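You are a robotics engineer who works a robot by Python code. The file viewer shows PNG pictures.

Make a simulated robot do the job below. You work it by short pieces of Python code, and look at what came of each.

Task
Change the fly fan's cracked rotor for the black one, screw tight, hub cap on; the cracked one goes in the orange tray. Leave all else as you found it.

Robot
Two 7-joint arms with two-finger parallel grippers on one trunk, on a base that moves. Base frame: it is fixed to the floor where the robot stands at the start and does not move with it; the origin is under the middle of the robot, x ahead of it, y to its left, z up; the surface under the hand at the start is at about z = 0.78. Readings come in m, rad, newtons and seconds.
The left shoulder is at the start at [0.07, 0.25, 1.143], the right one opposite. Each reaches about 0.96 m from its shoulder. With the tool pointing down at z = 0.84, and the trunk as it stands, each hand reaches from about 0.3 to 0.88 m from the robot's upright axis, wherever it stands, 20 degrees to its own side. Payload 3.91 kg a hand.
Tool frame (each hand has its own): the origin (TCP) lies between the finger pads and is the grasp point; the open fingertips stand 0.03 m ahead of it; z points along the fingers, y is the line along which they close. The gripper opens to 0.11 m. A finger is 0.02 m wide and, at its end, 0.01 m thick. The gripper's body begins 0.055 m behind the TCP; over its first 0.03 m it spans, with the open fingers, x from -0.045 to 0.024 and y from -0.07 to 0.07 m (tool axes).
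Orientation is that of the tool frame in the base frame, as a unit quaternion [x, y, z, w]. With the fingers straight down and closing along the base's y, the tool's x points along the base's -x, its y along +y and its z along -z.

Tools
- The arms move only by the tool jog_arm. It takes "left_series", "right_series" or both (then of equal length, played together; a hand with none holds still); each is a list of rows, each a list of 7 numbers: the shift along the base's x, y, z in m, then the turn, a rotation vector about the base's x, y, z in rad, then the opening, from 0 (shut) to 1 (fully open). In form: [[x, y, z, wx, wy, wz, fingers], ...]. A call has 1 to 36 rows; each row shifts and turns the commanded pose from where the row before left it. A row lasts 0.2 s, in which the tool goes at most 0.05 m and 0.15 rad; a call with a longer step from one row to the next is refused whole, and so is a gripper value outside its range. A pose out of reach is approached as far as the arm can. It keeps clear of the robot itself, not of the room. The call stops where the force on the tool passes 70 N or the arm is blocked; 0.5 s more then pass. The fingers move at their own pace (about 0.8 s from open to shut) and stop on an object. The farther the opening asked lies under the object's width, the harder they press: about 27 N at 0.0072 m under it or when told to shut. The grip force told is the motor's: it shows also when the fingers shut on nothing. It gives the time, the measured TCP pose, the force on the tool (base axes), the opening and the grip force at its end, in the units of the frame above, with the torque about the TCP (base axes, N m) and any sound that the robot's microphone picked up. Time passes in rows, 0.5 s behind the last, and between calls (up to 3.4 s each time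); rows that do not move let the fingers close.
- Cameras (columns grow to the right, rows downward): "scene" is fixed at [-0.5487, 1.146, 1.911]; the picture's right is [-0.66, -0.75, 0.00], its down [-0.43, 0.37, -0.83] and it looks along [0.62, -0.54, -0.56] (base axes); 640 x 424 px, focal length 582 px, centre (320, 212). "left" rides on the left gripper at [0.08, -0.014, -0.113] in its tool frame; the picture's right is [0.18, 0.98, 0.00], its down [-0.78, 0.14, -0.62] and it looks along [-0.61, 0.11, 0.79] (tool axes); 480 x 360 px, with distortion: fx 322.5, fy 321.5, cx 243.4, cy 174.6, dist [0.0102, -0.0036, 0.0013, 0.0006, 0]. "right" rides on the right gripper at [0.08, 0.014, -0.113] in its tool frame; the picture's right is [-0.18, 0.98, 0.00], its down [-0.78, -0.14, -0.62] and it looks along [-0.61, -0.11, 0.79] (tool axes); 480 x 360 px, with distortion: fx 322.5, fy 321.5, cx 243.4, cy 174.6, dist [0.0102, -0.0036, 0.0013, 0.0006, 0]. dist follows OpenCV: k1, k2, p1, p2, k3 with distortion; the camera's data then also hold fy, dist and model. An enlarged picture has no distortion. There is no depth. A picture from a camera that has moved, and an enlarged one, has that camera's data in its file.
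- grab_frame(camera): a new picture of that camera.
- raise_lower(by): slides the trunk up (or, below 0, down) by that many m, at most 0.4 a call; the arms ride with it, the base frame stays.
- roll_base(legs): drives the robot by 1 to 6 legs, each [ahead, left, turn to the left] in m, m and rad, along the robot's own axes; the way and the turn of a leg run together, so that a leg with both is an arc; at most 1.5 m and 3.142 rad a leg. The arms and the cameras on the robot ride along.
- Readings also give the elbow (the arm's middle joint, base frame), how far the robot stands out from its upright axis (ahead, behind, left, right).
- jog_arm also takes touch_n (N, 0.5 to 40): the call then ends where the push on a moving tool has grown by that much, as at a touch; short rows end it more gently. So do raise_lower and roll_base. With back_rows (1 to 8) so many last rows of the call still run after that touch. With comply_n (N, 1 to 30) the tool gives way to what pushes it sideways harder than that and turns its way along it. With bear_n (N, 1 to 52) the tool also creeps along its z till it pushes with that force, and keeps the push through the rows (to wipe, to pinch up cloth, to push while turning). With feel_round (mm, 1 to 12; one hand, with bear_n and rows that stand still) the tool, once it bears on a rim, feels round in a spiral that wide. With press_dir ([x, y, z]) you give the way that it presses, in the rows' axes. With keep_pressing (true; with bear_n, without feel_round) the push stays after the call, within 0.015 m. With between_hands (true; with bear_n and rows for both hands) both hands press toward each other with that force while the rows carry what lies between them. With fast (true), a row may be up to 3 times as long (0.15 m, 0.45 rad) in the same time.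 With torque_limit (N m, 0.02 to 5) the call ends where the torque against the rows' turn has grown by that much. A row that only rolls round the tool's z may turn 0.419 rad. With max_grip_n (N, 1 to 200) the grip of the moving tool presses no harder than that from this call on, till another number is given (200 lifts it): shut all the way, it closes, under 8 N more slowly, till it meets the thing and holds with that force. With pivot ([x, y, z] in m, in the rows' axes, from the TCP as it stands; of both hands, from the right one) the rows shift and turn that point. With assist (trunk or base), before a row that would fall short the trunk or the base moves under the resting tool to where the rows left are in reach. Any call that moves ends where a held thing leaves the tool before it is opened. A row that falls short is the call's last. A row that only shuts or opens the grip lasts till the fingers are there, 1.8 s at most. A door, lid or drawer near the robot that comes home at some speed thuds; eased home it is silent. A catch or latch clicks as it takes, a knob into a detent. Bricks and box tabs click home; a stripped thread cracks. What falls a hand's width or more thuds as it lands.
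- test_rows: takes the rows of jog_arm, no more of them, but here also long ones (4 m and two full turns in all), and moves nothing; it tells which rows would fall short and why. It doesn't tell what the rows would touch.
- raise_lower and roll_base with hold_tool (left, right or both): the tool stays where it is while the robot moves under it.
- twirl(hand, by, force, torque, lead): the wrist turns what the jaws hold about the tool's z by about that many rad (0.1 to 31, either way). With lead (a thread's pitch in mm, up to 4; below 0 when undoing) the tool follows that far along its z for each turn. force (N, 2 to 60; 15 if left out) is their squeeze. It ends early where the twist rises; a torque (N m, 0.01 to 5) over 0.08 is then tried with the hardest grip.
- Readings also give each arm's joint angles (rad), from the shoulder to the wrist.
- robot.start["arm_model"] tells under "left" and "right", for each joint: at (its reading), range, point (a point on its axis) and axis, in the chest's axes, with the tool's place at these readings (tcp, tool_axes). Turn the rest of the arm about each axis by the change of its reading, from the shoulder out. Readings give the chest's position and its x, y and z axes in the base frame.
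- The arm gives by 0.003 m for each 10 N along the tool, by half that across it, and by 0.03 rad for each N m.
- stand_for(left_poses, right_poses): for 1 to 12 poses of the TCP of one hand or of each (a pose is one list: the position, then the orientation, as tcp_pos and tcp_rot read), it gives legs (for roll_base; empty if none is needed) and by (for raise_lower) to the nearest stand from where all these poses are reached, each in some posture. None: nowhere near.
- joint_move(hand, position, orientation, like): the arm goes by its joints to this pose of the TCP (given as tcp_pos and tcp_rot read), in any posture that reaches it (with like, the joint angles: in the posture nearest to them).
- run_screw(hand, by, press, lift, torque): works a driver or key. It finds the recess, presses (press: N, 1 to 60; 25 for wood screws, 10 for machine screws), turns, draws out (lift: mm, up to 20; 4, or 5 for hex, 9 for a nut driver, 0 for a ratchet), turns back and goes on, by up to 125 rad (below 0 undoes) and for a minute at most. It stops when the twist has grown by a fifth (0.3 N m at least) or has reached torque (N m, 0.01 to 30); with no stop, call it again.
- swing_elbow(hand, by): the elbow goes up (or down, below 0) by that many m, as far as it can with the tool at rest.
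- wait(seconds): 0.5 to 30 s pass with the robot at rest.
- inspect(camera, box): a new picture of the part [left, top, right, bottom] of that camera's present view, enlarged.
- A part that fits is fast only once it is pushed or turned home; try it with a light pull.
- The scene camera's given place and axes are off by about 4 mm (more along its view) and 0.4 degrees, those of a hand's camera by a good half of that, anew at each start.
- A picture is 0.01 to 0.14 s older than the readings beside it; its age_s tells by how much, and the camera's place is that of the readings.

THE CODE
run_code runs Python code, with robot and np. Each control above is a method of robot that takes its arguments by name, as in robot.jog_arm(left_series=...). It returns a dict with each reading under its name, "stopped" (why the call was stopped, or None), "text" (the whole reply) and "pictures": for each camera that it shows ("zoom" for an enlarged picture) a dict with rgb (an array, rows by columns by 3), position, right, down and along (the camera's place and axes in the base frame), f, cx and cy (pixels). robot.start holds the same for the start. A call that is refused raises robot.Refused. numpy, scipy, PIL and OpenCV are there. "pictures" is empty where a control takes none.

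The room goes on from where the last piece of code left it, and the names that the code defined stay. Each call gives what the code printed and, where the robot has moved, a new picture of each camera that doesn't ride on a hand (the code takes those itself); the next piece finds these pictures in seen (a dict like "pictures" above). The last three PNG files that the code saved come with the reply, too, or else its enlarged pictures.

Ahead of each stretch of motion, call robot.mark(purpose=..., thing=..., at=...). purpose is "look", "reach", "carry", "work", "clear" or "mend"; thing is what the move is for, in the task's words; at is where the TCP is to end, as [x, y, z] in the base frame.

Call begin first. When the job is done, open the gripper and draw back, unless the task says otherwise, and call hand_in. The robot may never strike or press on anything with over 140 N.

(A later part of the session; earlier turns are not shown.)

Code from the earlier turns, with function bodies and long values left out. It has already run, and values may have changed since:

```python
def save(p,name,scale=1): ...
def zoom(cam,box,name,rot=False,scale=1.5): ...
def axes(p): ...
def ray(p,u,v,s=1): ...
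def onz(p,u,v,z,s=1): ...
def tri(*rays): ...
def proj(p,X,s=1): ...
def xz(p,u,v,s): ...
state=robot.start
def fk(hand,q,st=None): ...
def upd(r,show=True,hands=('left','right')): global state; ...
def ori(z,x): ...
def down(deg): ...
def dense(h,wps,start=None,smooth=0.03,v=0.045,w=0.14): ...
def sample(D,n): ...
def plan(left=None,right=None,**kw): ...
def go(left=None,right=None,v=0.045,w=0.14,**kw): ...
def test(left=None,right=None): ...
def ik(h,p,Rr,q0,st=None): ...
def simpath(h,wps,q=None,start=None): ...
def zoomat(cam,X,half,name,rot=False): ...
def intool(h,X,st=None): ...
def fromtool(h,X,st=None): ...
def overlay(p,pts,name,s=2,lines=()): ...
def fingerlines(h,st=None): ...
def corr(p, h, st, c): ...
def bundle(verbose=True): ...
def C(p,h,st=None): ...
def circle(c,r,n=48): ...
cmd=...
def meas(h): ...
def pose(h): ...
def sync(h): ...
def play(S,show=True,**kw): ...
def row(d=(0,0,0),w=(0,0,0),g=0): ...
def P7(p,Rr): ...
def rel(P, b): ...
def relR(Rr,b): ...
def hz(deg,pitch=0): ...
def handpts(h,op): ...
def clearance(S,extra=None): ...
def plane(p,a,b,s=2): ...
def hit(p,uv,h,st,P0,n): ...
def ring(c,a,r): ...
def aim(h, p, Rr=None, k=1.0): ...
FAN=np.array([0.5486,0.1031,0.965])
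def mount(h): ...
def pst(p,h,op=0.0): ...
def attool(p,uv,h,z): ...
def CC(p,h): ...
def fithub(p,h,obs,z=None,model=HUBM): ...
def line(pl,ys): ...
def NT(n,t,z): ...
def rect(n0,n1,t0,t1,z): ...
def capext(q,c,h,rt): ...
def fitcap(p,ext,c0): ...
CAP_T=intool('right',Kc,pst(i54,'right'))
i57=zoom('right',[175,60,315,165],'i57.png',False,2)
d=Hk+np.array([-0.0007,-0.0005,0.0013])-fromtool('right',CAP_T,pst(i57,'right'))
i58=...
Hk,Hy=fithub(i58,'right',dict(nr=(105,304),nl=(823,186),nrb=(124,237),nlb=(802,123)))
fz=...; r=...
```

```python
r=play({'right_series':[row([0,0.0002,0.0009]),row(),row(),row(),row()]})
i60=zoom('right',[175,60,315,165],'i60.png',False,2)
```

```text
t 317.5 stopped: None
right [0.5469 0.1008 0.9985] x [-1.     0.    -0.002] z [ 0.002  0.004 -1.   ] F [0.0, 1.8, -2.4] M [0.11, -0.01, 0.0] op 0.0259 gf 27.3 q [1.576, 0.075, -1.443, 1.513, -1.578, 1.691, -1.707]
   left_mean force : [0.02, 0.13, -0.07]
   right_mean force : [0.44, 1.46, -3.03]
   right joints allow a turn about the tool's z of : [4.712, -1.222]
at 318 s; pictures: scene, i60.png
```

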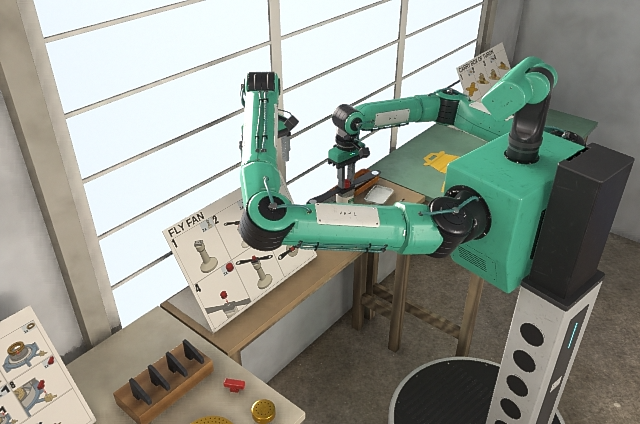

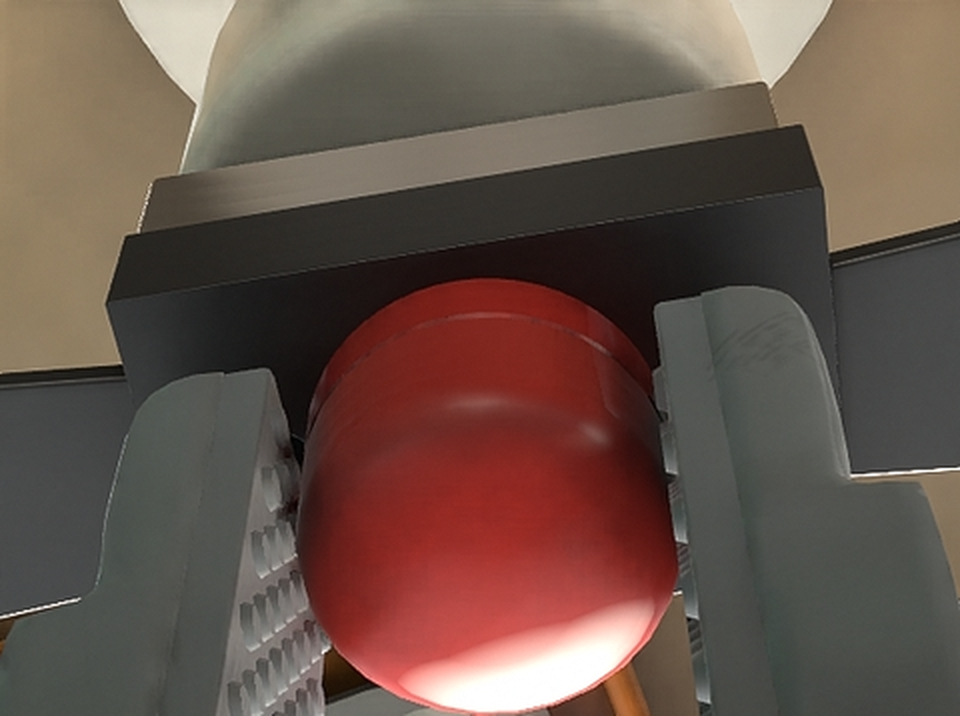

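```python
robot.mark(purpose='clear',thing='hub cap',at=[0.496,-0.05,1.19])
r=play({'right_series':[row(g=0.42)]})
r=go(right=[(cmd['right'][0]+[0,0,0.06],None,0.6),([0.496,-0.05,1.19],down(180),1.0)])
Rf=robot.grab_frame(camera='right')['pictures']['right']; save(Rf,'rf.png',2)
zf=zoomat('right',FAN,60,'zf.png')
jf=zoom('scene',[300,160,410,230],'jf.png')
```

```text
t 318.3 stopped: None
right [0.5463 0.1019 1.0013] x [-1.  0.  0.] z [ 0.     0.004 -1.   ] F [1.3, -0.3, 0.8] M [0.01, 0.0, 0.0] op 0.0459 gf 0.0 q [1.578, 0.073, -1.442, 1.511, -1.576, 1.695, -1.707]
   left_mean force : [0.06, 0.09, 0.07]
   right_mean force : [-0.07, 0.53, -1.09]
   right joints allow a turn about the tool's z of : [4.712, -1.222]
t 320.2 stopped: None
right [ 0.4972 -0.0476  1.1839] x [-1.     0.     0.002] z [-0.002 -0.008 -1.   ] F [0.1, -0.3, -0.3] M [-0.02, -0.01, 0.01] op 0.11 gf 0.1 q [2.0, 0.429, -1.468, 1.756, -1.131, 1.77, -1.754]
   right joints allow a turn about the tool's z of : [5.411, -1.222]
at 320 s; pictures: scene, rf.png, zf.png, jf.png
```

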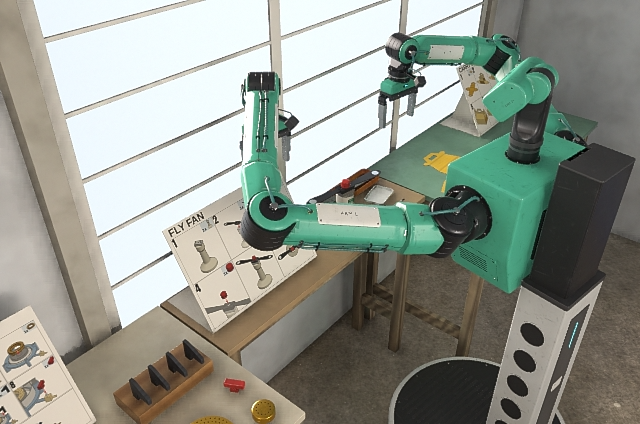

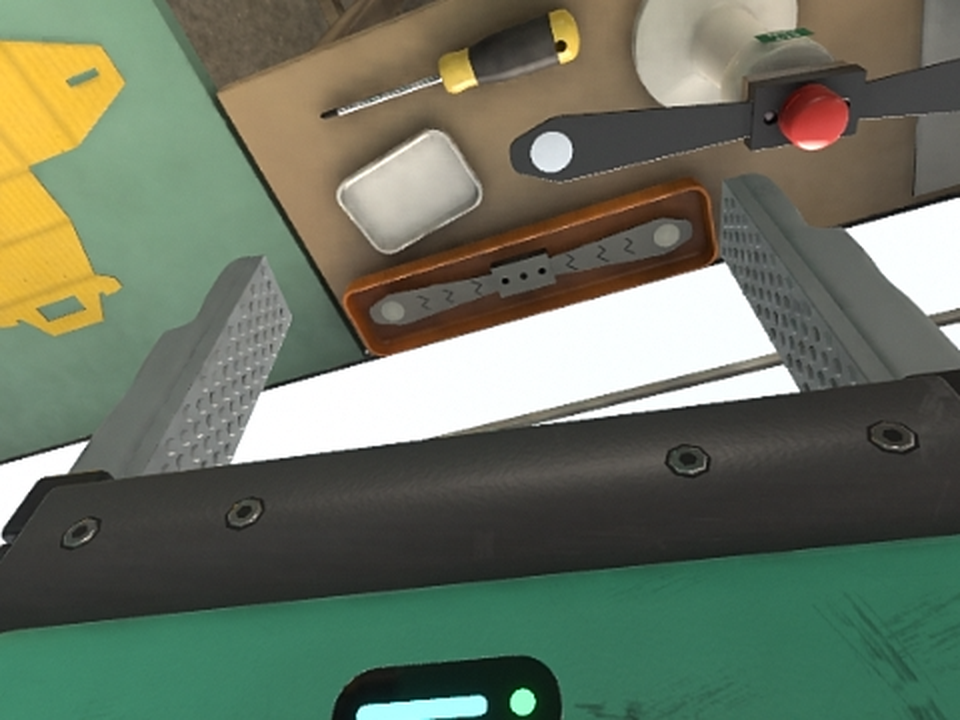

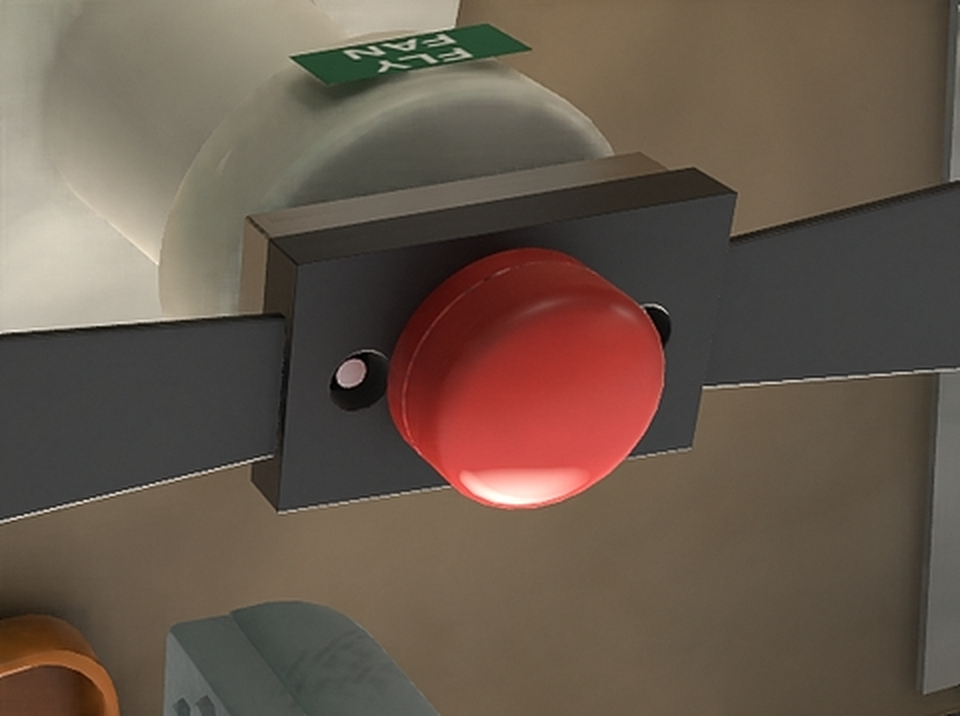

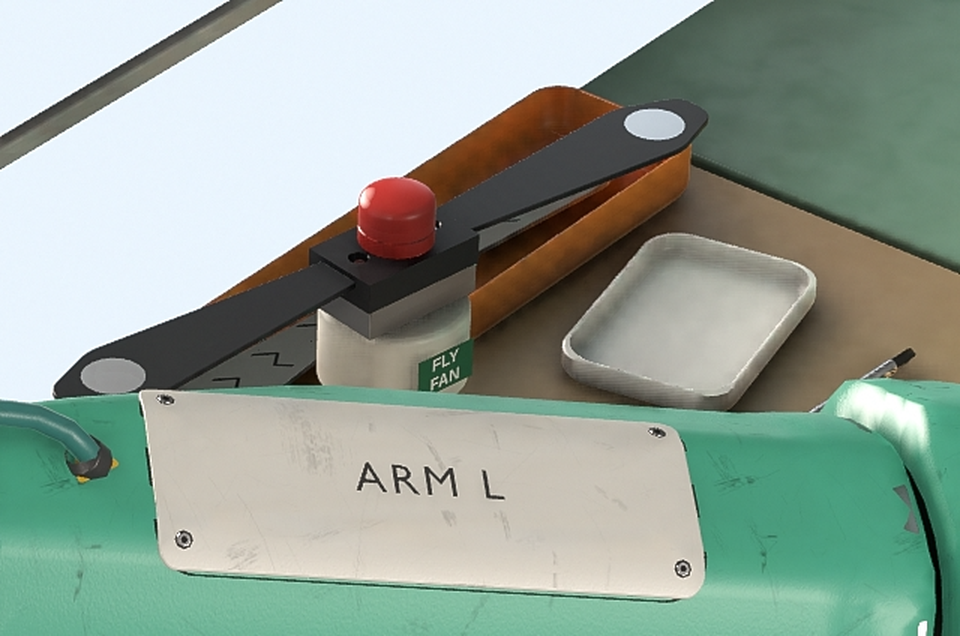

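Request:
hand_in()

```text
Handed in.
```

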